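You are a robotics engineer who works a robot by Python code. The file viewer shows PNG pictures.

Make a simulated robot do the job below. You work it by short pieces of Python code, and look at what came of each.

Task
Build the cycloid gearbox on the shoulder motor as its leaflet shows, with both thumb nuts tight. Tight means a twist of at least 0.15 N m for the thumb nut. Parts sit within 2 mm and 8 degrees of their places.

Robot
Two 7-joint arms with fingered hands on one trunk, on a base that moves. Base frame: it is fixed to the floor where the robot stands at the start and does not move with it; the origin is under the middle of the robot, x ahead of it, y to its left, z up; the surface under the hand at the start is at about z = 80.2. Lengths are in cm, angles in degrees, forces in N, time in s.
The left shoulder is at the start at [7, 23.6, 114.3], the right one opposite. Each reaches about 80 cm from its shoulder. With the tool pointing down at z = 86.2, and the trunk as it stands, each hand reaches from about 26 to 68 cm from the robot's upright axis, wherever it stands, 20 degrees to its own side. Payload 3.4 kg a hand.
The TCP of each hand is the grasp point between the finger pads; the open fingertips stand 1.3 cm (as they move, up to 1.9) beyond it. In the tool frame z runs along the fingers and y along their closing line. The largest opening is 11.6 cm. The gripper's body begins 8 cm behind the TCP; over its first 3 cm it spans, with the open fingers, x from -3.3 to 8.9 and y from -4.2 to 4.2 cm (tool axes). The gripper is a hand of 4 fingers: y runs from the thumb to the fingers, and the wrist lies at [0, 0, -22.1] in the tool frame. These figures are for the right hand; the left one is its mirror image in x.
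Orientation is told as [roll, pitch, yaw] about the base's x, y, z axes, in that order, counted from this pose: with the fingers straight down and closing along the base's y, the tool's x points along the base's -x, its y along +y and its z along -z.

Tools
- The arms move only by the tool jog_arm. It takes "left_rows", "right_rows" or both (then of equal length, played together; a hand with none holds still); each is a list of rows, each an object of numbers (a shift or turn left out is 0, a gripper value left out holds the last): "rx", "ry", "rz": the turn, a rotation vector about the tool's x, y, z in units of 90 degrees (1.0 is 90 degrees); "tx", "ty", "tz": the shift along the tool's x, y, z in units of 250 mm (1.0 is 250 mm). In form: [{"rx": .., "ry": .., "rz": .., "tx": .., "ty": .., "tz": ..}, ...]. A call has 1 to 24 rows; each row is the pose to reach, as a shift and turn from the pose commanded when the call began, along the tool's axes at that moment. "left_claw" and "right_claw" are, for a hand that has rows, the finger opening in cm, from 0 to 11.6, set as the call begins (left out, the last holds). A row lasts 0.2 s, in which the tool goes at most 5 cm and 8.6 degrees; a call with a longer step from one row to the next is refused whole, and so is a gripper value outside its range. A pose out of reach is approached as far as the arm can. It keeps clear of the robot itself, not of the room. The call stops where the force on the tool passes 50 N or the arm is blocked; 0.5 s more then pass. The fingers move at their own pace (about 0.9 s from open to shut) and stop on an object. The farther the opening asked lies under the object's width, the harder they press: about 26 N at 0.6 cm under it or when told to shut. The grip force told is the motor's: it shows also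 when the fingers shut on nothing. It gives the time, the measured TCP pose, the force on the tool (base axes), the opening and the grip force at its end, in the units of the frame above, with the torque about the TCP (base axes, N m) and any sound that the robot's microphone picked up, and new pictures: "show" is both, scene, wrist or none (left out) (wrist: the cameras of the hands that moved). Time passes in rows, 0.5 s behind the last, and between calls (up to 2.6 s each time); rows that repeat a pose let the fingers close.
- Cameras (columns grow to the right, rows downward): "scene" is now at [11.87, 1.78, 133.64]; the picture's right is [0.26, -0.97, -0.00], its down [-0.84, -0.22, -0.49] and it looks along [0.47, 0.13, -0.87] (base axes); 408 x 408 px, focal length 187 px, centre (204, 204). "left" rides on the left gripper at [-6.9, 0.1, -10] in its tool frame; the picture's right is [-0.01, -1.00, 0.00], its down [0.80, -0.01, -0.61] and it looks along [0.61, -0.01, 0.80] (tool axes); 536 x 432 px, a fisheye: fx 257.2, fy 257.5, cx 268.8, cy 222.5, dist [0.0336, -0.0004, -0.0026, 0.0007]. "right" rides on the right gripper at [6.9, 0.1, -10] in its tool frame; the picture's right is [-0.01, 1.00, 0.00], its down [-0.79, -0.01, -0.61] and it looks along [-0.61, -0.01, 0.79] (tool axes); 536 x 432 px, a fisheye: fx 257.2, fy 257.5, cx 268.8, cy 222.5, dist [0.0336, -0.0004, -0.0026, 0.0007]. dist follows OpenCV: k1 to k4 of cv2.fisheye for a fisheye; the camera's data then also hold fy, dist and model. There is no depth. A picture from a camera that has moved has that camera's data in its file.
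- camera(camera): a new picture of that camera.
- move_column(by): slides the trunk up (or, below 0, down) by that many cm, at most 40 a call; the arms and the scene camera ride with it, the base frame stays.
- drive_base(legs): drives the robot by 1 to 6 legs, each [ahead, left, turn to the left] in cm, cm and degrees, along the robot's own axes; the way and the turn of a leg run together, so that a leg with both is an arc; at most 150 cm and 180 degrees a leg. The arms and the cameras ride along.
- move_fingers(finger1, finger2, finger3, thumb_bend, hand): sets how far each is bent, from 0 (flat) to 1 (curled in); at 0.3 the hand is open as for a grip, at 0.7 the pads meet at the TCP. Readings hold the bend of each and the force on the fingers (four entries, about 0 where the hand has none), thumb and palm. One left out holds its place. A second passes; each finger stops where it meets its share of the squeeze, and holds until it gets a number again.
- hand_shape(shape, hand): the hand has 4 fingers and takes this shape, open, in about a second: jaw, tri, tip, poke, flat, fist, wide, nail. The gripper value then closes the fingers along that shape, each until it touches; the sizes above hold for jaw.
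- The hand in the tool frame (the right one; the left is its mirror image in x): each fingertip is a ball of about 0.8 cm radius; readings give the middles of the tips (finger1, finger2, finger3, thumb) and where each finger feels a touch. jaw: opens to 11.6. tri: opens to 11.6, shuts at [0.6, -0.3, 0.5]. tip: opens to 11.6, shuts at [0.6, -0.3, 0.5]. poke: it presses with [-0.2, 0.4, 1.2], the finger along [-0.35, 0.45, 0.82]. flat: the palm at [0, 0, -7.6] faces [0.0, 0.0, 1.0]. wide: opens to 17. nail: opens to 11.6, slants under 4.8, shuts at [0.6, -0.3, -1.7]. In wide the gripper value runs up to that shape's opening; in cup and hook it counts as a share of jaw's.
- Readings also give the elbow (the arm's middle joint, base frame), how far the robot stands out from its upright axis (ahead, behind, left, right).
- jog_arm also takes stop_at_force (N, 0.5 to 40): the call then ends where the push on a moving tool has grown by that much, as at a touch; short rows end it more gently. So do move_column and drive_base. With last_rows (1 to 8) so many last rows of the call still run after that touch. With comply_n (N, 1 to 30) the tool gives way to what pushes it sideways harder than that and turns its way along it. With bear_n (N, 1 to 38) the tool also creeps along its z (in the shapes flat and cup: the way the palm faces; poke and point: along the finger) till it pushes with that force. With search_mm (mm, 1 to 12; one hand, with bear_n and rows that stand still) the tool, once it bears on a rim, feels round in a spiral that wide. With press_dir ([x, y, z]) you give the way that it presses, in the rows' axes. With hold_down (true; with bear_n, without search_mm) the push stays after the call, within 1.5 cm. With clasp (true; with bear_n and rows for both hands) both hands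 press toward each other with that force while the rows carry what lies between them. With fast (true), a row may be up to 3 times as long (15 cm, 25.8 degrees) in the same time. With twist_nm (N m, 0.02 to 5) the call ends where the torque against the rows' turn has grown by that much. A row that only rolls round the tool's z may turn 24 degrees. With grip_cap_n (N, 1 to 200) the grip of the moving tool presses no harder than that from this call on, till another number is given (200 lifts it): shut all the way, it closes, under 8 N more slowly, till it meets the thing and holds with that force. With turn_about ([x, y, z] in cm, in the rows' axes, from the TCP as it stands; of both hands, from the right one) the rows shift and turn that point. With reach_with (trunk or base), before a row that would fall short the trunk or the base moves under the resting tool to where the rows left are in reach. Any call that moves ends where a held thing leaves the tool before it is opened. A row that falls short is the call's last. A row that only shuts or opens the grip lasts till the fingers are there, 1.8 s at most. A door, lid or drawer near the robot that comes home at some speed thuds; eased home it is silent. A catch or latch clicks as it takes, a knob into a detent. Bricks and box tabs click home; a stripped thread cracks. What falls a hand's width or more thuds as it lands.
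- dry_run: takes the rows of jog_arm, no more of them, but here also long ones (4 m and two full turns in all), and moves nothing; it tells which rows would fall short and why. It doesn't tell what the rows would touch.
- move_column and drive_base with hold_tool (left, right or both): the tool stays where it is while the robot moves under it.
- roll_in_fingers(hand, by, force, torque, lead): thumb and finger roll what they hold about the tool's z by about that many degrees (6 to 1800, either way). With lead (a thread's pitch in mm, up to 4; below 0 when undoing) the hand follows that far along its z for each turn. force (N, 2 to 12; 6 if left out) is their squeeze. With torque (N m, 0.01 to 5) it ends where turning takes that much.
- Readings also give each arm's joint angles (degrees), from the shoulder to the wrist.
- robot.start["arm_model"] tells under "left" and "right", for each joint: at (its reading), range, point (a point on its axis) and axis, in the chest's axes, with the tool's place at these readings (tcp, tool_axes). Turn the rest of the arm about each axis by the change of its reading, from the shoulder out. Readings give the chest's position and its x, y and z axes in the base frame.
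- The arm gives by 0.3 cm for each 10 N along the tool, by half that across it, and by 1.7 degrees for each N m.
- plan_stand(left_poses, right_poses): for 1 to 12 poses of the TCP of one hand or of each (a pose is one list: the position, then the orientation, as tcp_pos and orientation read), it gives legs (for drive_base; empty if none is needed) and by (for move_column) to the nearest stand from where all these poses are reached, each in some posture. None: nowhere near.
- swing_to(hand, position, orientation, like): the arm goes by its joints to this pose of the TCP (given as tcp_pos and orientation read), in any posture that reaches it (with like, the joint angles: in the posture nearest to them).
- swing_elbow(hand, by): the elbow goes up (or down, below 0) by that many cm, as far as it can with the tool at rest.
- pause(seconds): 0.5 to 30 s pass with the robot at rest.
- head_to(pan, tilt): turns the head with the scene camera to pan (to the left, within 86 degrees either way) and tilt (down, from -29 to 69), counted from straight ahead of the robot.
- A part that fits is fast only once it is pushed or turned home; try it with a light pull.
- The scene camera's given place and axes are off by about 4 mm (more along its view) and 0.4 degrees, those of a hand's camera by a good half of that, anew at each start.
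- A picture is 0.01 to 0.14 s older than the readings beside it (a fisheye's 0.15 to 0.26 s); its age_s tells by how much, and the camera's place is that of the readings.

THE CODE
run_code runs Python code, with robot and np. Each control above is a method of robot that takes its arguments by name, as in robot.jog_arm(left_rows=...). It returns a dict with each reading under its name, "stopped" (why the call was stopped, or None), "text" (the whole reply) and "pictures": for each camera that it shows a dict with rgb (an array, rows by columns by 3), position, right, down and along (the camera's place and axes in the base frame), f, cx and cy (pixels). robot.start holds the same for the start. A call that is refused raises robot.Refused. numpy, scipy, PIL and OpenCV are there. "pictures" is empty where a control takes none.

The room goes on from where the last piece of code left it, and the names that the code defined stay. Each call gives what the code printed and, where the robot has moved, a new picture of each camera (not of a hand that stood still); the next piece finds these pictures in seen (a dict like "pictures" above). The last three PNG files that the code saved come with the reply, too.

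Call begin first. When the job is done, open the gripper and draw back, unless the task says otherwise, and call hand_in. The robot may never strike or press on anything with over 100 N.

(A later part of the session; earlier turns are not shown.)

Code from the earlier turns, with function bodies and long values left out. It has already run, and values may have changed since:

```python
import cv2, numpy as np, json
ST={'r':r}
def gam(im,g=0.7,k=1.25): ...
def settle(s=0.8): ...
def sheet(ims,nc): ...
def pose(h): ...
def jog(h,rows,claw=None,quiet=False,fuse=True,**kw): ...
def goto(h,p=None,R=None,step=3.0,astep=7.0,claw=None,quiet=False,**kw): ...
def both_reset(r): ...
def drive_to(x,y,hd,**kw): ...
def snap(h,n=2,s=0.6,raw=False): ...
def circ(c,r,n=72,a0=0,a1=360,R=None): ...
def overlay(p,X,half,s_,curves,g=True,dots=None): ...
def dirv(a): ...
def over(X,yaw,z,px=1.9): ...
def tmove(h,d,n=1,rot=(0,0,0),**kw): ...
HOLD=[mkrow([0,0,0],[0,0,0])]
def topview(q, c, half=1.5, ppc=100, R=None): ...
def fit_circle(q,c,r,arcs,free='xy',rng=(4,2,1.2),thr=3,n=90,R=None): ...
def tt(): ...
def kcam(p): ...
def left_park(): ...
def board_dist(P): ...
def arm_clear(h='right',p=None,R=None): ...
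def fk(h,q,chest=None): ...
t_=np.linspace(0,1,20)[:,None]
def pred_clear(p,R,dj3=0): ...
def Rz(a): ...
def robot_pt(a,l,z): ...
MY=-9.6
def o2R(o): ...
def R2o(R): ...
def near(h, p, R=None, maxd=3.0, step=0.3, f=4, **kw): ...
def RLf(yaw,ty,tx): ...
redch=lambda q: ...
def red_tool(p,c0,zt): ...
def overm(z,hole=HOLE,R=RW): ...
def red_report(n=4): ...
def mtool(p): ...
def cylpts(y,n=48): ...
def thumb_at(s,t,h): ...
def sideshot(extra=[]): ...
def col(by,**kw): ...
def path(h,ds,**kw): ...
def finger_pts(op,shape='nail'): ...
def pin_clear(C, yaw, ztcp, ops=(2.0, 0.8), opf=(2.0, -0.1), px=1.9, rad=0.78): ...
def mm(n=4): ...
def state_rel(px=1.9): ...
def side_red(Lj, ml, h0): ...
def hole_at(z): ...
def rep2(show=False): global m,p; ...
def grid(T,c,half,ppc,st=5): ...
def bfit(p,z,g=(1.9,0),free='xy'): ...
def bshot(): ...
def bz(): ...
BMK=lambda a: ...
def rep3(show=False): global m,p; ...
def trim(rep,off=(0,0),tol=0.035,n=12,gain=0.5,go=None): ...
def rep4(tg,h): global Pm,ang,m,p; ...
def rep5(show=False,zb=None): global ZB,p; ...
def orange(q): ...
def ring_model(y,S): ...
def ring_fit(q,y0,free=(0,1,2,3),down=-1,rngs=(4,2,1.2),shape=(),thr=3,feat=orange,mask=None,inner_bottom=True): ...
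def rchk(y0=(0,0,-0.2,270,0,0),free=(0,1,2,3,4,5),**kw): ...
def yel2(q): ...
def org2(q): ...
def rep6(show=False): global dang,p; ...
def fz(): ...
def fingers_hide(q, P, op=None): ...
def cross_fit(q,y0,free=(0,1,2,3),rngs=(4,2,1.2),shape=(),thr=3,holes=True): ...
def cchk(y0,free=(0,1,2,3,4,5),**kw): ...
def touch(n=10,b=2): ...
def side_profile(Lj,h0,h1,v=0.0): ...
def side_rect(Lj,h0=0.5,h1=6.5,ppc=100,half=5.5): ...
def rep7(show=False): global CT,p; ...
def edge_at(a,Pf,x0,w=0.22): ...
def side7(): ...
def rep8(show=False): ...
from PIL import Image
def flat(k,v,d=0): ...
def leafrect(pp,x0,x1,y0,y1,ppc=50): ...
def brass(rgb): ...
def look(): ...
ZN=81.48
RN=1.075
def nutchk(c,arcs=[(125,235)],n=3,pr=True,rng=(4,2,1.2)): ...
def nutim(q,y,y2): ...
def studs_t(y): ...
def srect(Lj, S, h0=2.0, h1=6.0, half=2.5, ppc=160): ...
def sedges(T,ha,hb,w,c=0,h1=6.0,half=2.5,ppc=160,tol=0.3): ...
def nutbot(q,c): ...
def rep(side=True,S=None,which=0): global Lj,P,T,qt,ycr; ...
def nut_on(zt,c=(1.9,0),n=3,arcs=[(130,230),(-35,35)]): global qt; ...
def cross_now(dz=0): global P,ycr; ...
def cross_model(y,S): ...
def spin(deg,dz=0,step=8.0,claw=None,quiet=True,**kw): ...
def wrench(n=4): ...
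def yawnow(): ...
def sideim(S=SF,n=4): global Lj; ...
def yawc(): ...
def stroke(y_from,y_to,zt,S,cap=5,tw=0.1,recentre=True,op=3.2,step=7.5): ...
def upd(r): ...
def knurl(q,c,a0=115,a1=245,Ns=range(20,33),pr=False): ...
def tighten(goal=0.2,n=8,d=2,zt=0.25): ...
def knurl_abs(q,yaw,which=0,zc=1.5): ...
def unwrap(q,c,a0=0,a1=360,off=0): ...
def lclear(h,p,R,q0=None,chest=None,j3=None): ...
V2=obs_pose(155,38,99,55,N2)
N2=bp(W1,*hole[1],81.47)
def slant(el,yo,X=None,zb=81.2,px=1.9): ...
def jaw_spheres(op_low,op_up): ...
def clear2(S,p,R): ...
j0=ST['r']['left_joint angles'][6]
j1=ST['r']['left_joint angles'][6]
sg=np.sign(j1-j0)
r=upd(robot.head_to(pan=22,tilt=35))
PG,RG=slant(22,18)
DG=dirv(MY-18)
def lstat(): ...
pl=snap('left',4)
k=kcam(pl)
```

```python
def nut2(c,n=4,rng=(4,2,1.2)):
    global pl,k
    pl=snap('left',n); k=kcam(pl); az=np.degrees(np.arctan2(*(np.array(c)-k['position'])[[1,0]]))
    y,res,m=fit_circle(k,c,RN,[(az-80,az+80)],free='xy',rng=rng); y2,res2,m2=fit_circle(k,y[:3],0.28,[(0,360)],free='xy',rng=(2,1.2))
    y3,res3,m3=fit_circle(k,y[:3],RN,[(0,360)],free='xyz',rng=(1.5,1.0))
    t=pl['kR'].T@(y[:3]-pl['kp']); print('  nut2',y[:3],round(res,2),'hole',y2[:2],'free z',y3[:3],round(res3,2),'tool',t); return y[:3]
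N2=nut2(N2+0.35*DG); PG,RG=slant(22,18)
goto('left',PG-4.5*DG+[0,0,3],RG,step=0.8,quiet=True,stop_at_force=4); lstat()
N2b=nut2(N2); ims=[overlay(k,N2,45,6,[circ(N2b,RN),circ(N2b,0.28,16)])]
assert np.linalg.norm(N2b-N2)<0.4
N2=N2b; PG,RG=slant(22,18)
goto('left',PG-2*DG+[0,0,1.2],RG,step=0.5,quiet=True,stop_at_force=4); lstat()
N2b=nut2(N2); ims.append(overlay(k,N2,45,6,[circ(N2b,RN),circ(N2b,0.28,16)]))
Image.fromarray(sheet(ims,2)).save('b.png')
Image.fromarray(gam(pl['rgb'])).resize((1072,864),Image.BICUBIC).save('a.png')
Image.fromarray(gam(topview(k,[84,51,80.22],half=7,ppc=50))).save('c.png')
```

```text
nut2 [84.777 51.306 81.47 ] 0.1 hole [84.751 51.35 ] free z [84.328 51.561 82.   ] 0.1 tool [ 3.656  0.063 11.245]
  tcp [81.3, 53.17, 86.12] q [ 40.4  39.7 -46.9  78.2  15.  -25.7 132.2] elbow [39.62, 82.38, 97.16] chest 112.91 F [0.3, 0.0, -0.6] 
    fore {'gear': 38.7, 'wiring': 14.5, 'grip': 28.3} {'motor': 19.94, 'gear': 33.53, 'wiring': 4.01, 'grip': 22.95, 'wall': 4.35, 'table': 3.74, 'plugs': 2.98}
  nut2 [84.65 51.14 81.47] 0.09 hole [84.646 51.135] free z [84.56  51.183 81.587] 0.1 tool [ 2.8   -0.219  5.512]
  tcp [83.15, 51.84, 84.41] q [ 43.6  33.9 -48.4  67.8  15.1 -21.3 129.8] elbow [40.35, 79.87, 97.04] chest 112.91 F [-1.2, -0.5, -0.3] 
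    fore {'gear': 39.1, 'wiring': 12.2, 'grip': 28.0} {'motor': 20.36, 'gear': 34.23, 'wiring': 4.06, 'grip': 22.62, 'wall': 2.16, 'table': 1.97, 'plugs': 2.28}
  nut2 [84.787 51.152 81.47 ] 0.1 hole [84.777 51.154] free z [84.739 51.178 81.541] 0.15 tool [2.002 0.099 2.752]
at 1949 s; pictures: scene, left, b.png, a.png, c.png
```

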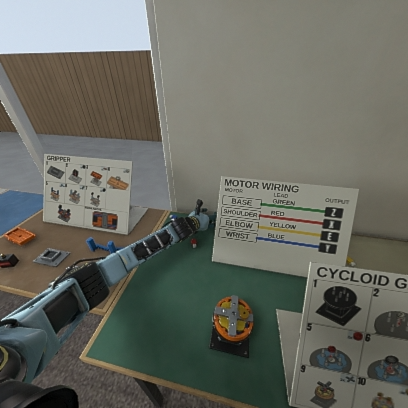

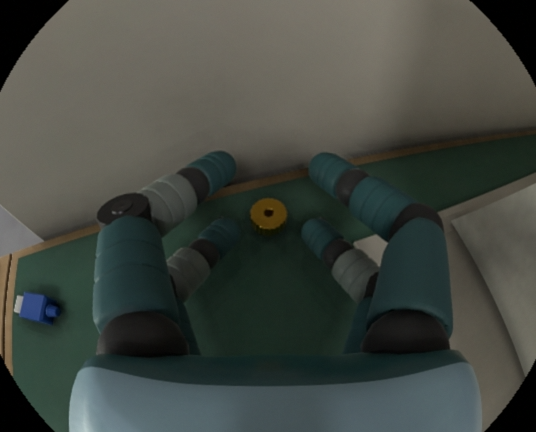

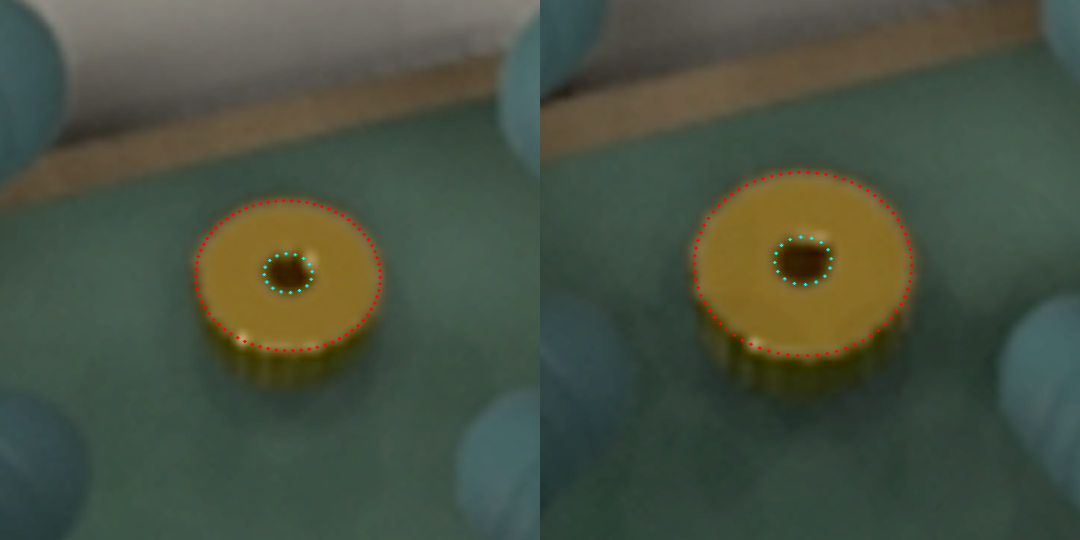

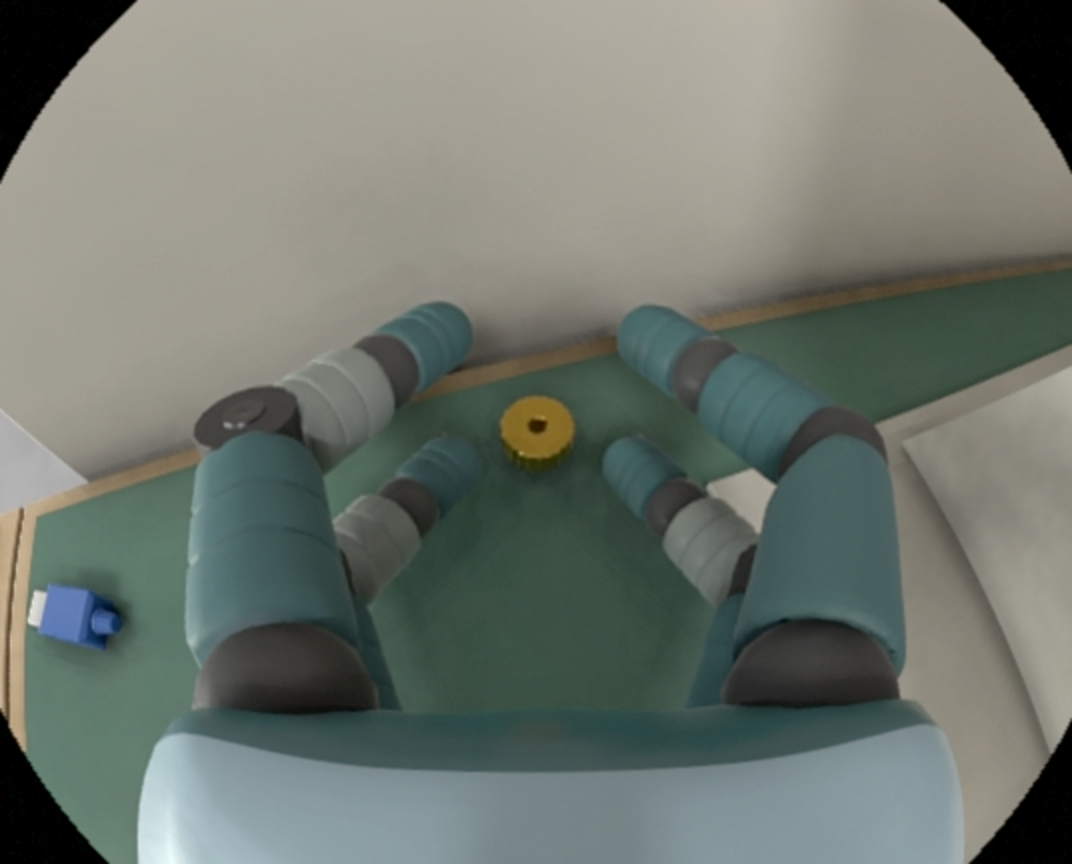

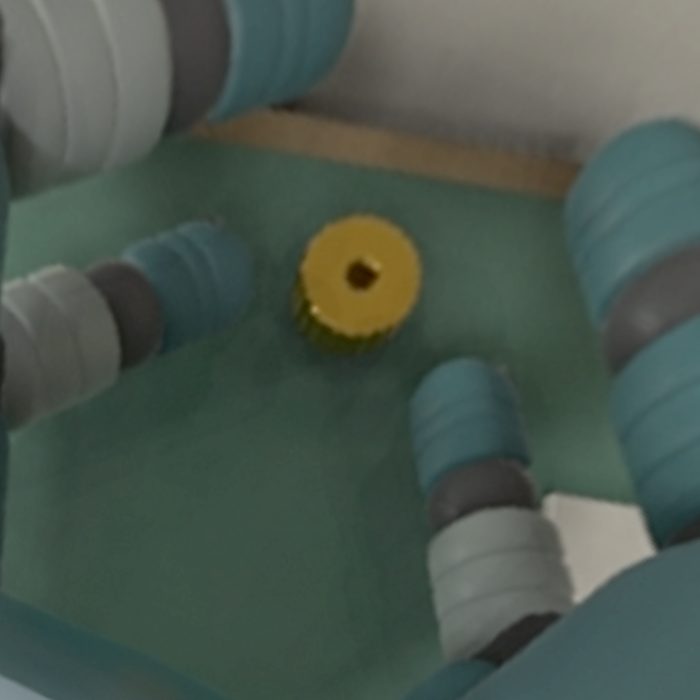

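```python
N2=N2b; PG,RG=slant(22,18); WALLP=np.array([88.4,51.0,0])
near('left',PG+[0,0,0.45],RG,step=0.3,f=3); lstat()
N2b=nut2(N2); print(pl['tips'])
def lowpair(pl): 
    t=pl['tips']; return pl['kp']+pl['kR']@np.array([1.9,(t[1,1]+t[2,1])/2,(t[1,2]+t[2,2])/2])
print('pads',lowpair(pl),'nut',N2b,'along',(N2b-lowpair(pl))@DG,'across',(N2b-lowpair(pl))@np.cross([0,0,1],DG))
Image.fromarray(overlay(k,N2,60,7,[circ(N2b,RN),circ(N2b,0.28,16),np.array([pl['kp']+pl['kR']@t for t in pl['tips']])])).save('a.png')
```

```text
tcp [84.96, 50.9, 83.59] q [ 48.   29.5 -51.   57.8  17.9 -17.4 126.9] elbow [41.7, 77.14, 97.92] chest 112.91 F [0.5, 0.6, -0.2] 
    fore {'gear': 39.1, 'wiring': 10.7, 'grip': 27.8} {'motor': 21.33, 'gear': 34.99, 'wiring': 5.15, 'grip': 22.44, 'wall': 0.67, 'table': 1.2, 'plugs': 3.27}
  nut2 [84.748 51.26  81.47 ] 0.11 hole [84.751 51.267] free z [84.778 51.242 81.415] 0.17 tool [2.099 0.115 0.445]
[[-1.88  2.39  0.44]
 [ 1.88  2.46  0.42]
 [ 1.94 -2.38  0.47]
 [-1.97 -2.42  0.45]]
pads [84.78  51.159 81.654] nut [84.748 51.26  81.47 ] along -0.07459163108489433 across 0.0755679498179299
at 1952 s; pictures: scene, left, a.png
```

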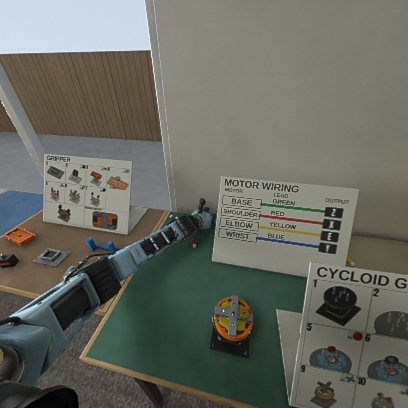

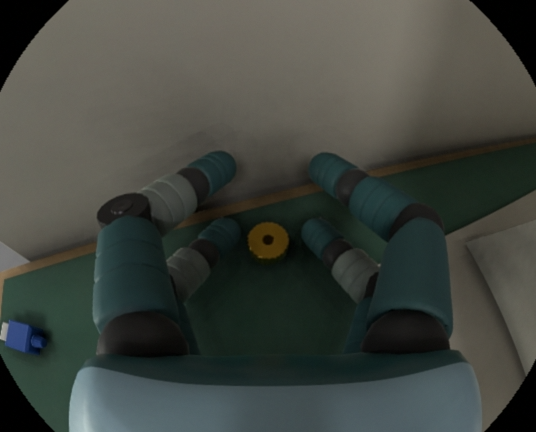

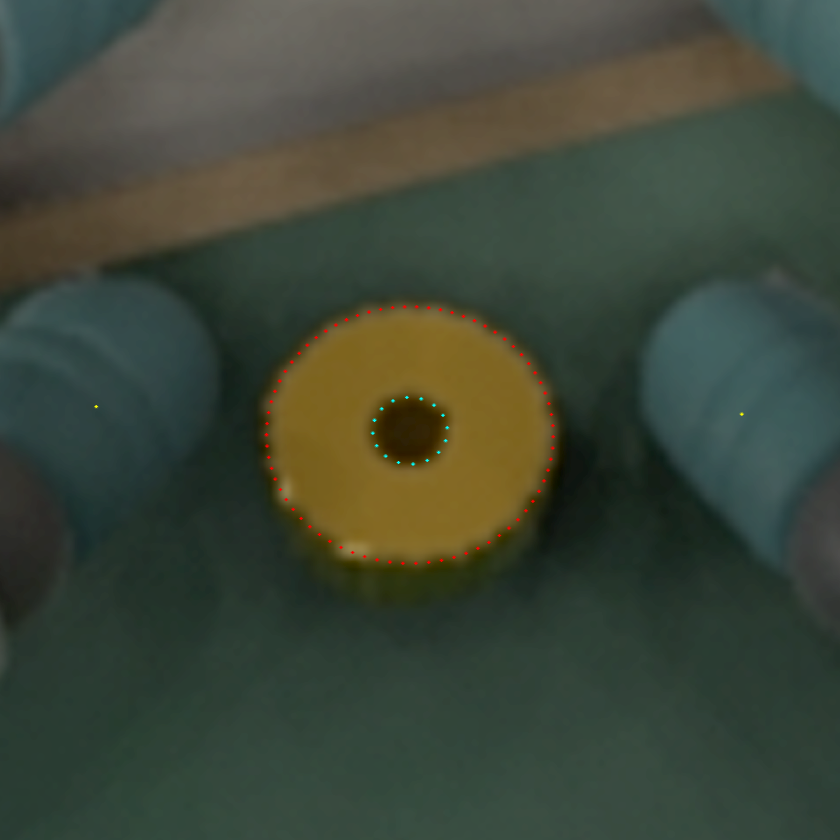

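```python
LN=np.cross([0,0,1],DG)
path('left',[-0.14*DG+0.05*LN,-0.27*DG+0.1*LN],quiet=True)
def fzl(): return np.array(upd(robot.pause(seconds=0.8))['left_mean force'])
F0=fzl(); print(F0)
for d in(0.35,0.12,0.12,0.12,0.12):
    col(-d); F=fzl(); print(d,F,ST['r']['left_finger forces'],ST['r'].get('left_touch'),pose('left')[0])
    if F[2]-F0[2]>0.8 or max(ST['r']['left_finger forces'])>0.5: break
N2b=nut2(N2); print('pads',lowpair(pl),'along',(N2b-lowpair(pl))@DG,'across',(N2b-lowpair(pl))@LN)
Image.fromarray(overlay(k,N2,60,7,[circ(N2b,RN),circ(N2b,0.28,16),np.array([pl['kp']+pl['kR']@t for t in pl['tips']])])).save('a.png')
```

```text
[-0.22 -0.35  0.11]
0.35 [-0.02 -0.18 -0.01] [0.0, 0.1, 0.0, 0.0, 0.1, 0.0] None [84.816 51.192 83.234]
0.12 [-0.21 -0.29  0.02] [0.0, 0.1, 0.0, 0.0, 0.0, 0.0] None [84.821 51.18  83.111]
0.12 [ 0.05 -0.02 -0.22] [0.0, 0.0, 0.0, 0.0, 0.0, 0.0] None [84.797 51.164 82.983]
0.12 [ 0.15 -0.01  0.01] [0.0, 0.0, 0.1, 0.1, 0.0, 0.0] None [84.803 51.157 82.876]
0.12 [ 0.2  -0.27  2.66] [0.0, 0.2, 2.2, 0.1, 0.0, 0.1] [None, [2.36, 2.52, 1.19], [2.36, -2.6, 1.26], None] [84.808 51.149 82.776]
  nut2 [84.704 51.212 81.47 ] 0.1 hole [84.708 51.206] free z [84.779 51.165 81.342] 0.19 tool [1.257 0.007 0.373]
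pads [84.525 51.283 80.854] along 0.19136092137610447 across 0.020797833516704545
at 1962 s; pictures: scene, right, left, a.png
```

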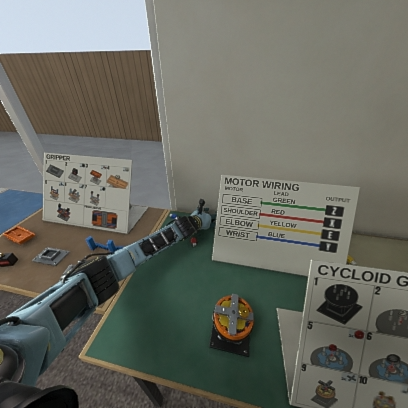

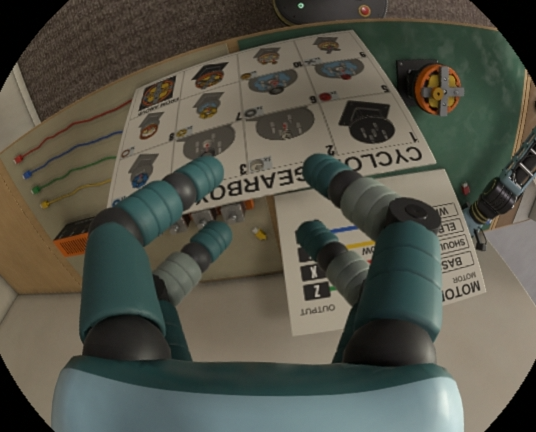

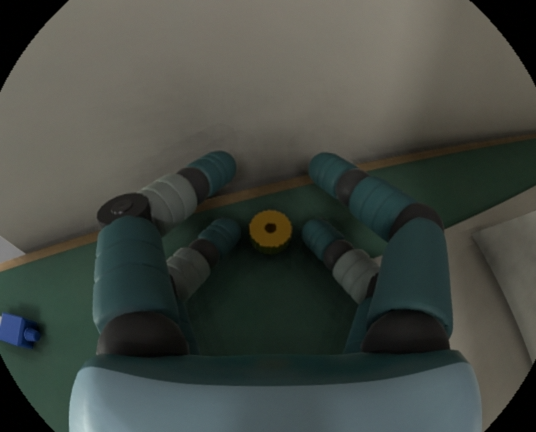

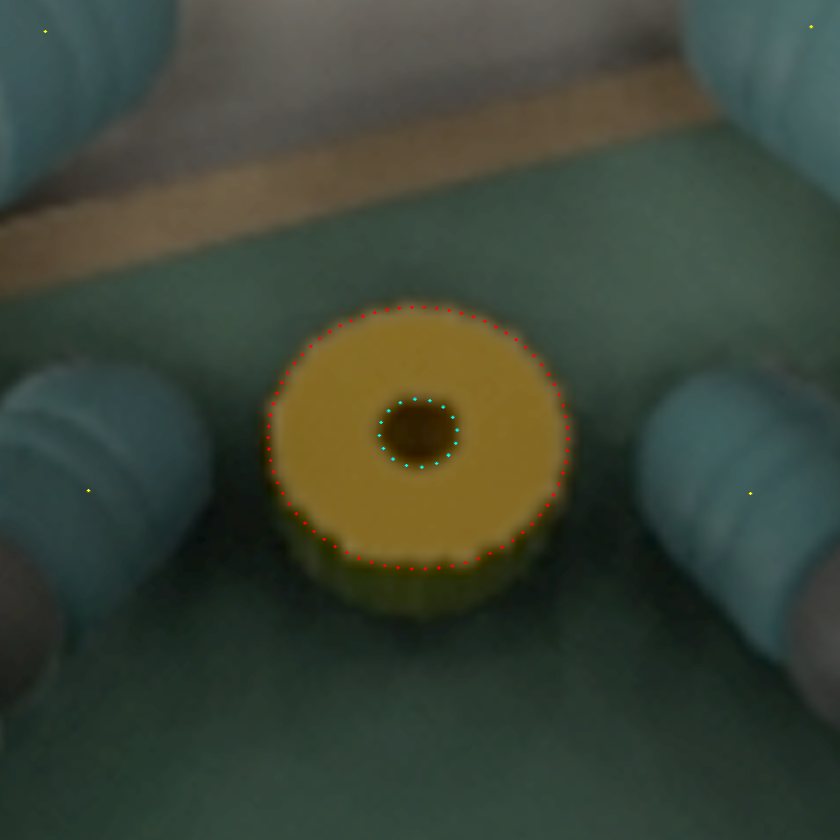

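```python
col(0.22); print(fzl())
r=jog('left',HOLD*10,claw=0,grip_cap_n=6,quiet=True)
def tl(): r=ST['r']; print('  ',r['t'],r['left_finger forces'],r.get('left_touch'),r['left_grip_width'])
tl(); print(fzl())
N2b=nut2(N2); ims=[overlay(k,N2b,45,6,[circ(N2b,RN),circ(N2b,0.28,16)])]
if 'left_touch' in ST['r']:
    col(0.4); tl(); settle(2); c=N2b+[0,0,0.4]; N2c=nut2(c); ims.append(overlay(k,N2c,45,6,[circ(N2c,RN),circ(N2c,0.28,16)])); tl()
Image.fromarray(sheet(ims,2)).save('a.png')
```

```text
[0.03 0.12 0.07]
   1970.8 [0.0, 4.6, 4.7, 0.0, 0.0, 0.0] [None, [1.8, 1.04, 0.51], [1.9, -1.09, 0.33], None] 0.6
[-0.08  0.29 -0.55]
  nut2 [84.625 51.132 81.47 ] 0.19 hole [84.625 51.156] free z [84.671 51.105 81.383] 0.2 tool [ 1.481 -0.093  0.423]
   1973.8 [0.0, 4.6, 4.6, 0.1, 0.0, 0.0] [None, [1.87, 1.03, 0.53], [1.89, -1.14, 0.26], None] 0.6
  nut2 [84.628 51.115 81.87 ] 0.11 hole [84.623 51.148] free z [84.661 51.097 81.806] 0.2 tool [ 1.484 -0.097  0.437]
   1976.5 [0.1, 4.6, 4.6, 0.1, 0.0, 0.0] [None, [1.8, 1.01, 0.5], [1.98, -1.15, 0.24], None] 0.6
at 1977 s; pictures: scene, right, left, a.png
```

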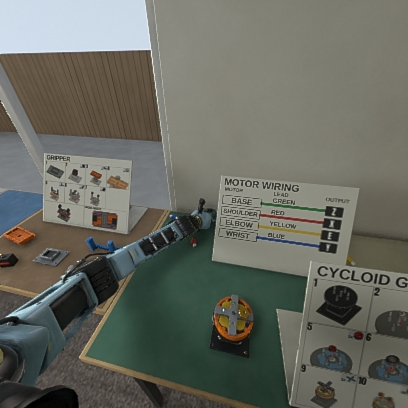

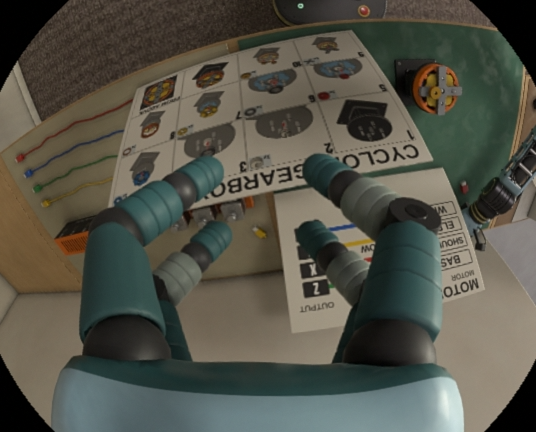

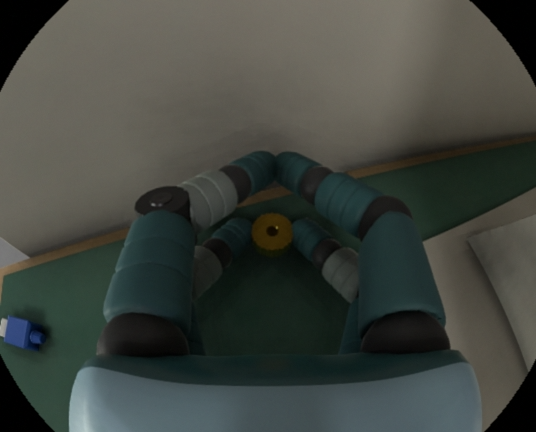

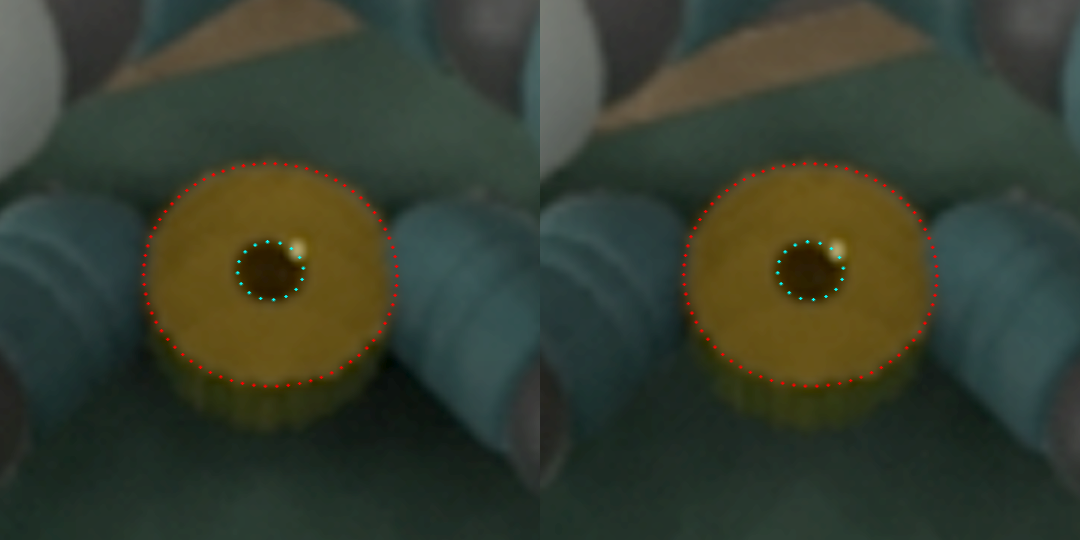

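```python
NTL=pl['kR'].T@(N2c-pl['kp'])
p0=pose('left')[0]
for d in [(-2.5,0.6,1.8),(-9,3.0,4.0),(-22,1.0,4.5)]:
    pp=p0+d[0]*DG+d[1]*LN+[0,0,d[2]]; print(clear2(jaw_spheres(2.2,0),pp,RG))
for d in [(-2.5,0.6,1.8),(-9,3.0,4.0),(-22,1.0,4.5)]:
    r=goto('left',p0+d[0]*DG+d[1]*LN+[0,0,d[2]],RG,step=0.8,quiet=True,stop_at_force=5); tl(); lstat()
    assert not r['stopped'] and 'left_touch' in r
p_,R_=pose('left'); c=nut2(p_+R_@NTL)
Image.fromarray(overlay(k,c,45,8,[circ(c,RN),circ(c,0.28,16)])).save('a.png')
```

```text
{'motor': 20.81, 'gear': 34.46, 'wiring': 4.44, 'grip': 22.18, 'wall': 3.6, 'table': 2.8, 'plugs': 2.82}
{'motor': 21.28, 'gear': 35.53, 'wiring': 6.48, 'grip': 19.87, 'wall': 9.04, 'table': 5.0, 'plugs': 3.81}
{'motor': 17.93, 'gear': 34.5, 'wiring': 9.04, 'grip': 20.1, 'wall': 22.02, 'table': 5.5, 'plugs': 4.42}
   1980.5 [0.0, 4.7, 4.5, 0.0, 0.1, 0.0] [None, [1.77, 0.96, 0.5], [1.87, -1.07, 0.3], None] 0.6
  tcp [82.75, 52.89, 85.24] q [ 44.2  37.5 -49.9  71.7  17.6 -23.2 130.7] elbow [40.5, 81.24, 97.35] chest 112.6 F [0.2, 0.4, -0.5] 
    fore {'gear': 39.6, 'wiring': 13.5, 'grip': 27.5} {'motor': 20.8, 'gear': 34.45, 'wiring': 4.44, 'grip': 22.19, 'wall': 3.12, 'table': 2.83, 'plugs': 2.82}
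   1983.9 [0.0, 4.6, 4.5, 0.0, 0.0, 0.0] [None, [1.84, 1.04, 0.54], [1.86, -1.11, 0.33], None] 0.6
  tcp [78.21, 57.9, 87.29] q [ 33.5  51.3 -43.4  91.6  17.7 -27.4 134.9] elbow [37.54, 87.8, 98.28] chest 112.61 F [-0.4, -0.4, -0.4] 
    fore {'gear': 40.8, 'wiring': 20.2, 'grip': 27.1} {'motor': 21.27, 'gear': 35.52, 'wiring': 5.51, 'grip': 19.64, 'wall': 8.54, 'table': 5.0, 'plugs': 3.77}
   1989.8 [0.0, 4.5, 4.6, 0.1, 0.0, 0.1] [None, [1.81, 1.0, 0.48], [1.92, -1.14, 0.34], None] 0.6
  tcp [65.62, 62.15, 87.95] q [ -7.6  63.9 -14.9 123.3   2.8 -33.2 149.5] elbow [28.46, 95.25, 99.97] chest 112.71 F [0.6, -1.0, 0.8] 
    fore {'gear': 40.0, 'wiring': 29.9, 'grip': 34.8} {'motor': 17.62, 'gear': 34.39, 'wiring': 8.38, 'grip': 19.94, 'wall': 21.58, 'table': 5.54, 'plugs': 4.42}
  nut2 [65.514 62.188 86.387] 0.2 hole [65.525 62.201] free z [65.621 62.13  86.194] 0.23 tool [ 1.492 -0.086  0.417]
at 1991 s; pictures: scene, left, a.png
```

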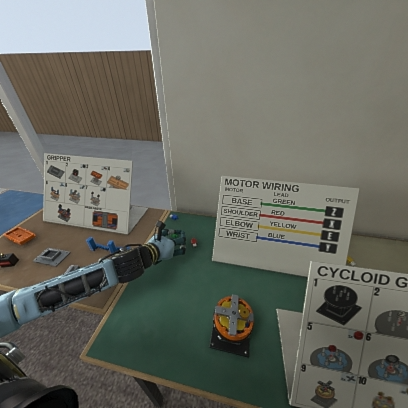

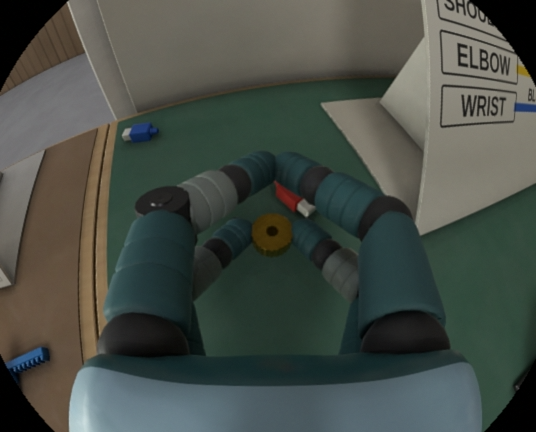

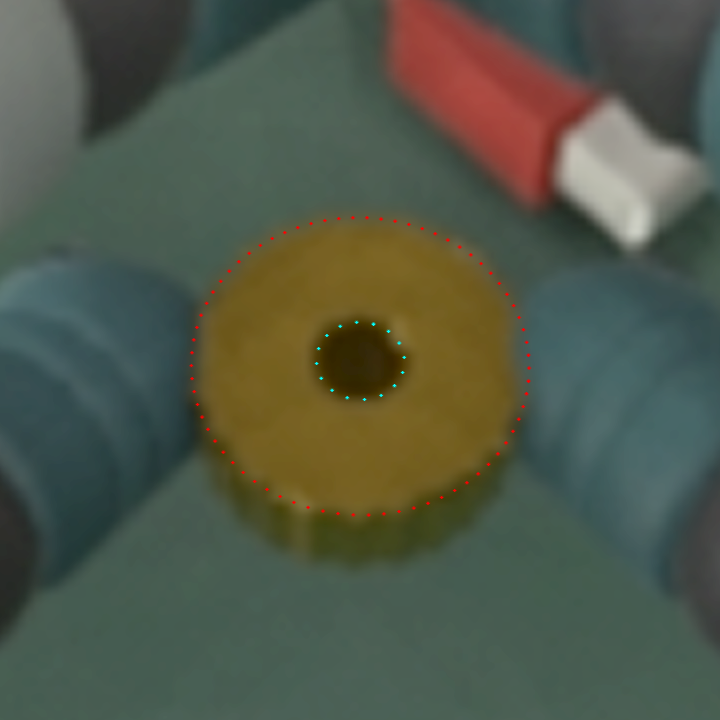

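```python
r=drive_to(-1,62,-8,hold_tool='left'); tl(); lstat(); print(r['right_tcp_pos'])
r=both_reset(robot.move_column(by=116-r['chest position'][2],hold_tool='both')); tl(); lstat()
r=upd(robot.head_to(pan=0,tilt=50))
N3=np.array([47.,63.,81.47]); P3,R3=slant(22,35,N3); print(P3,R2o(R3),lclear('left',P3,R3),clear2(jaw_spheres(3.2,3.2),P3,R3),P3+R3@[0,0,-22.1])
```

```text
base [-1.66, 61.8, -7.8] None
   1997.5 [0.1, 4.5, 4.4, 0.0, 0.0, 0.0] [None, [1.76, 1.06, 0.49], [1.87, -1.13, 0.42], None] 0.6
  tcp [65.67, 62.45, 87.84] q [ 33.9  28.  -44.5  94.2   8.9 -38.9 126.3] elbow [25.68, 93.08, 93.12] chest 112.82 F [0.6, 0.0, -0.5] 
    fore {'gear': 40.0, 'wiring': 30.1, 'grip': 34.8} {'motor': 17.69, 'gear': 34.57, 'wiring': 8.62, 'grip': 19.78, 'wall': 21.68, 'table': 5.46, 'plugs': 4.47}
[33.75, 31.76, 120.9]
   1998.6 [0.0, 4.5, 4.5, 0.0, 0.0, 0.1] [None, [1.84, 1.0, 0.55], [1.84, -1.09, 0.45], None] 0.6
  tcp [65.67, 62.4, 87.79] q [ 31.6  26.6 -44.7  90.3   5.7 -34.5 127.2] elbow [24.98, 92.88, 95.26] chest 115.62 F [0.3, -0.3, 0.4] 
    fore {'gear': 39.8, 'wiring': 30.0, 'grip': 34.9} {'motor': 17.65, 'gear': 34.56, 'wiring': 8.57, 'grip': 19.79, 'wall': 21.66, 'table': 5.41, 'plugs': 4.42}
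[47.21  62.793 83.13 ] [  0.  -68.  -44.6] (np.float64(0.0), array([  6.,  46., -45., 118.,   2., -23., 127.]), 'fore', {'gear': 43.4, 'wiring': 41.2, 'grip': 44.3}, 'hand', {'motor': 8.29, 'gear': 27.13, 'wiring': 17.57, 'grip': 29.75}, 'elbow', array([ 15., 102.,  95.])) {'motor': 9.84, 'gear': 27.91, 'wiring': 17.38, 'grip': 30.31, 'wall': 39.44, 'table': 0.75, 'plugs': 17.57} [32.62  77.181 91.409]
at 2000 s; pictures: scene, right
```

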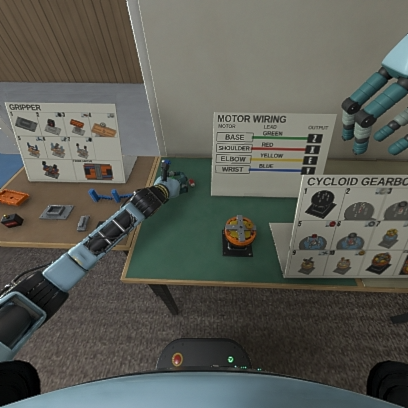

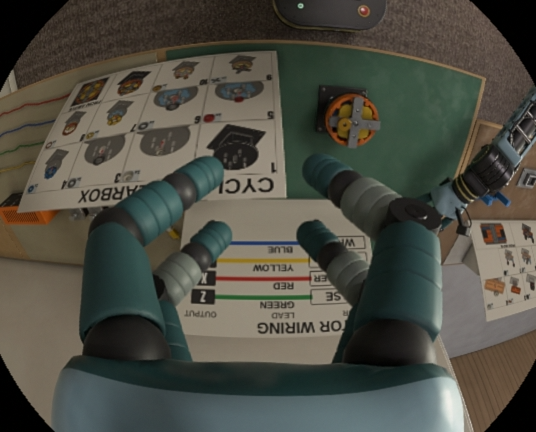

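```python
r=goto('left',P3+[0,0,3],R3,step=1.0,astep=3,quiet=True,stop_at_force=5); tl(); lstat(); assert not r['stopped']
near('left',P3+[0,0,0.5],R3,step=0.4,f=3); F0=fzl()
for d in(0.3,0.12,0.12,0.12,0.12,0.12):
    col(-d); F=fzl(); print(d,F,ST['r']['left_finger forces'],pose('left')[0])
    if F[2]-F0[2]>0.7: break
p_,R_=pose('left'); c=nut2(p_+R_@NTL); tl()
Image.fromarray(overlay(k,c,45,8,[circ(c,RN),circ(c,0.28,16)])).save('a.png')
```

```text
2010.0 [0.1, 4.5, 4.5, 0.1, 0.0, 0.0] [None, [1.73, 1.05, 0.54], [1.92, -1.08, 0.35], None] 0.6
  tcp [47.11, 62.77, 86.3] q [  7.8  48.5 -45.1 123.4   2.6 -27.8 129. ] elbow [15.92, 102.95, 96.77] chest 116.03 F [0.7, -0.1, -0.2] 
    fore {'gear': 43.6, 'wiring': 42.6, 'grip': 45.8} {'motor': 10.04, 'gear': 27.53, 'wiring': 18.41, 'grip': 30.81, 'wall': 39.51, 'table': 3.86, 'plugs': 18.43}
0.3 [-0.31 -0.14 -0.26] [0.1, 4.5, 4.5, 0.1, 0.0, 0.0] [47.245 62.703 83.31 ]
0.12 [ 0.22  0.01 -0.47] [0.0, 4.5, 4.5, 0.1, 0.0, 0.0] [47.217 62.714 83.174]
0.12 [ 0.1  -0.02 -0.06] [0.0, 4.5, 4.5, 0.0, 0.0, 0.0] [47.238 62.722 83.051]
0.12 [0.38 0.33 1.07] [0.0, 5.1, 4.4, 0.1, 0.1, 0.0] [47.238 62.731 82.925]
  nut2 [47.097 62.794 81.384] 0.1 hole [47.105 62.801] free z [47.155 62.732 81.25 ] 0.21 tool [ 1.483 -0.06   0.44 ]
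   2020.0 [0.0, 5.1, 4.4, 0.0, 0.0, 0.0] [None, [1.82, 0.96, 0.46], [1.92, -1.07, 0.37], None] 0.6
at 2020 s; pictures: scene, right, left, a.png
```

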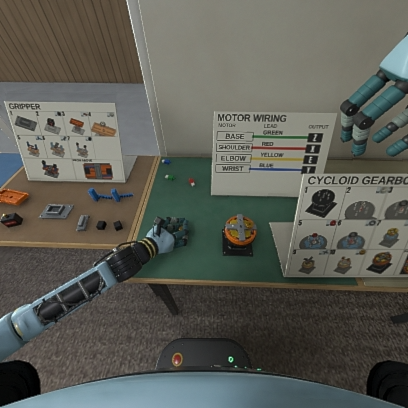

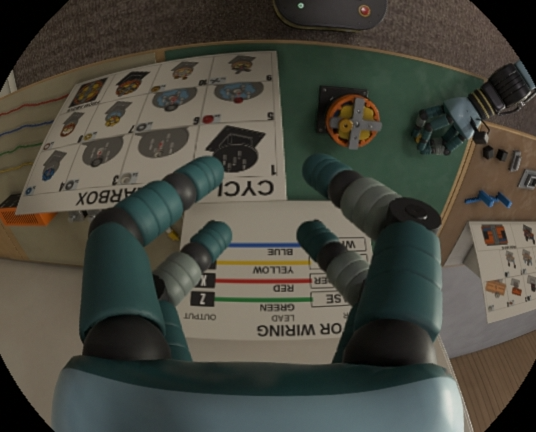

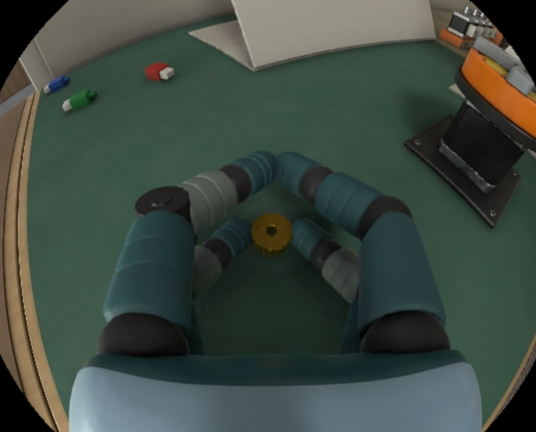

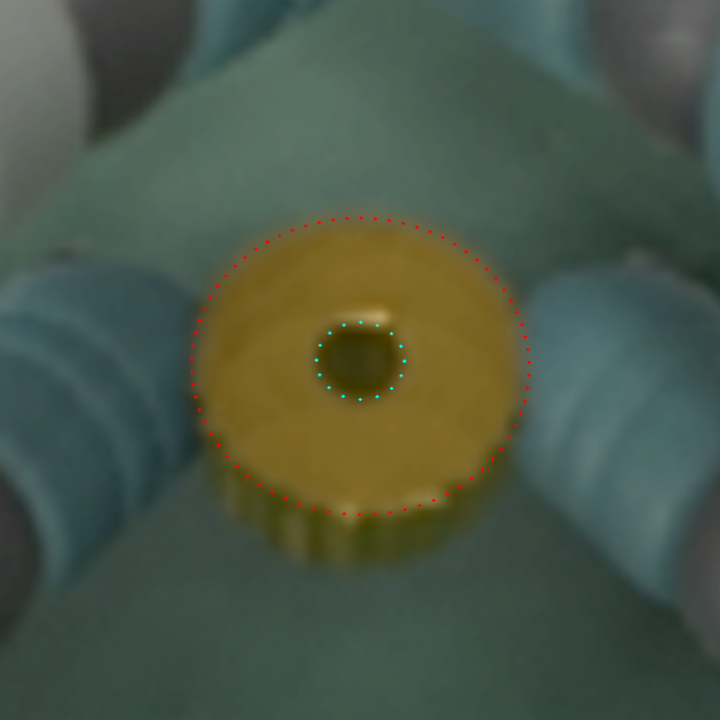

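```python
jog('left',HOLD*8,claw=3.4,quiet=True); tl()
N3=nut2(c); N3[2]=81.48
col(2.2,stop_at_force=4); c2=nut2(N3)
Image.fromarray(overlay(k,c2,45,8,[circ(c2,RN),circ(c2,0.28,16)])).save('a.png')
goto('left',[52,68,112],V2[1]@Rz(180),step=2.5,astep=5,quiet=True); lstat()
tmove('left',[0,0,0],n=12,rot=(0,0,178),quiet=True,claw=11.6); lstat()
left_park(); lstat()
```

```text
2024.8 [0.0, 0.0, 0.0, 0.1, 0.1, 0.0] None 3.4
  nut2 [47.107 62.795 81.384] 0.19 hole [47.11  62.806] free z [47.114 62.787 81.362] 0.2 tool [ 1.468 -0.054  0.444]
  nut2 [47.096 62.869 81.48 ] 0.11 hole [47.109 62.89 ] free z [47.093 62.905 81.537] 0.22 tool [ 3.447 -0.016  1.164]
  tcp [52.22, 68.15, 112.12] q [  68.7   36.4  -40.8  115.3   59.9 -104.7  130.1] elbow [32.91, 95.98, 111.19] chest 117.55 F [-0.3, 0.3, 0.6] 
    fore {'gear': 47.5, 'wiring': 50.4, 'grip': 52.5} {'motor': 27.81, 'gear': 32.34, 'wiring': 27.89, 'grip': 35.15, 'wall': 35.38, 'table': 30.91, 'plugs': 33.41}
  tcp [52.0, 68.08, 111.94] q [ 86.9  47.3 -62.7 115.8  72.3 -90.1 -41. ] elbow [31.72, 99.87, 117.85] chest 117.54 F [0.3, -1.2, 0.1] 
    fore {'gear': 47.3, 'wiring': 50.4, 'grip': 55.0} {'motor': 27.67, 'gear': 32.35, 'wiring': 27.9, 'grip': 35.18, 'wall': 35.54, 'table': 29.39, 'plugs': 33.38}
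  tcp [44.69, 82.7, 120.48] q [  67.9   95.4  -46.4  110.2  150.1  -67.  -143.4] elbow [13.05, 111.61, 119.29] chest 117.51 F [0.3, 0.6, 0.3] 
    fore {'gear': 73.7, 'wiring': 69.5, 'grip': 56.8} {'motor': 43.46, 'gear': 49.72, 'wiring': 46.09, 'grip': 41.08, 'wall': 43.77, 'table': 36.18, 'plugs': 46.4}
at 2036 s; pictures: scene, right, left, a.png
```

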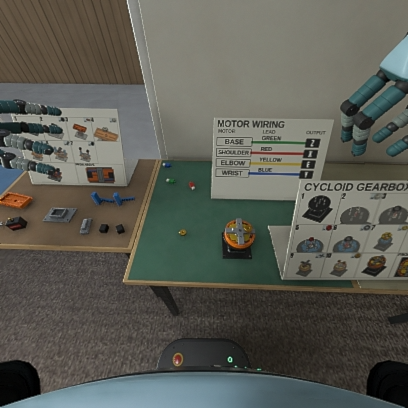

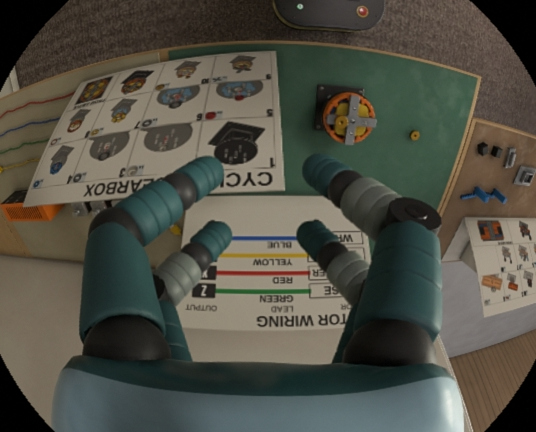

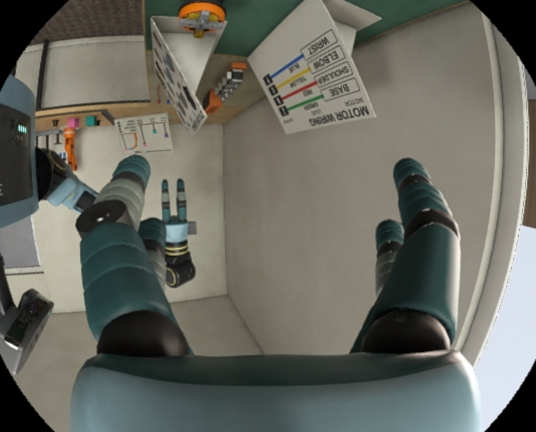

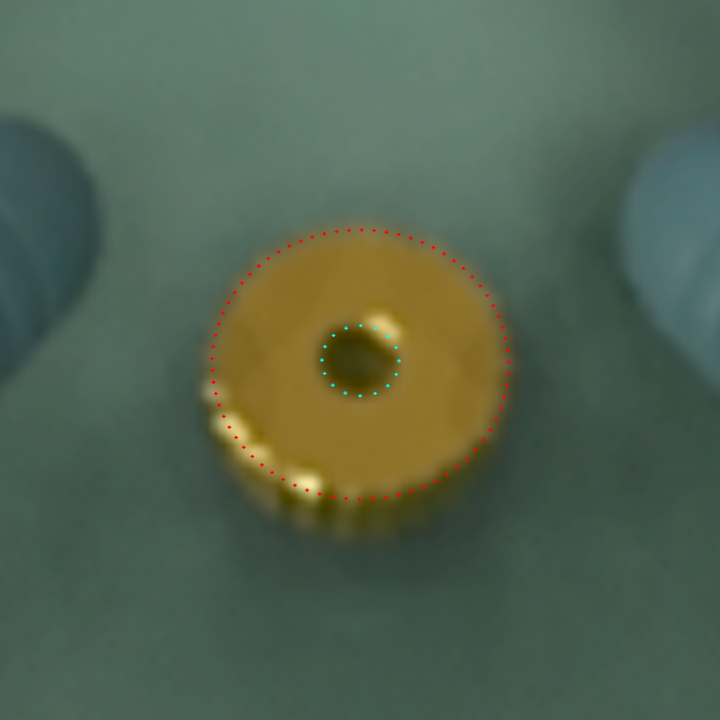

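```python
goto('right',[43,48,114],[0,0,-9.6],quiet=True,claw=3.2); arm_clear('right')
Rv=o2R([0,0,-9.6])
for z_ in(100,90,81.7): print(pred_clear(over(N3,-9.6,z_),Rv))
assert pred_clear(over(N3,-9.6,81.7),Rv)[0]>11 and pred_clear(over(N3,-9.6,81.7),Rv)[1]<0.05
goto('right',over(N3,-9.6,100),Rv,step=2.5,quiet=True); arm_clear('right')
goto('right',over(N3,-9.6,84),Rv,step=2,quiet=True); arm_clear('right'); print(ST['r']['right_joint angles'],ST['r']['chest position'])
p,q,y,y2=nutchk([1.9,0.0,pose('right')[0][2]-ZN],rng=(6,3,1.2))
Image.fromarray(nutim(q,y,y2)).save('a.png')
```

```text
elbow [ 21.54  25.87 133.01] forearm axis {'gear': 29.9, 'wiring': 44.7, 'grip': 65.4} hand axis {'gear': 22.6, 'wiring': 37.3, 'grip': 60.3} hand surface {'gear': 14.6, 'wiring': 30.7, 'grip': 51.8}
(22.9, np.float64(0.0), array([ 107.,   -6., -107.,   59.,  115.,  -83.,  -27.]))
(17.8, np.float64(0.0), array([  94.,   -6., -107.,   59.,  103.,  -77.,  -25.]))
(16.0, np.float64(0.0), array([  82.,   -9., -107.,   51.,   94.,  -72.,  -28.]))
   elbow [ 28.49  39.82 125.88] forearm axis {'gear': 23.8, 'wiring': 34.7, 'grip': 47.6} hand axis {'gear': 30.9, 'wiring': 28.5, 'grip': 42.5} hand surface {'gear': 23.5, 'wiring': 22.3, 'grip': 34.2}
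   elbow [ 29.82  41.4  117.94] forearm axis {'gear': 17.9, 'wiring': 27.4, 'grip': 41.6} hand axis {'gear': 30.9, 'wiring': 21.4, 'grip': 36.9} hand surface {'gear': 25.2, 'wiring': 14.7, 'grip': 28.4}
[93.4, -10.1, -121.3, 56.8, 111.7, -65.6, -27.0] [-1.05, 62.29, 117.63]
  nut [2.098 0.119 2.503] 0.12 hole [2.082 0.117] 0.11 xyz [2.054 0.125 2.594] 0.2 tcp [48.97 62.54 83.99] 3.16 [0.1, 0.1, 0.0, 0.0, 0.1, 0.1] None
at 2043 s; pictures: scene, right, a.png
```

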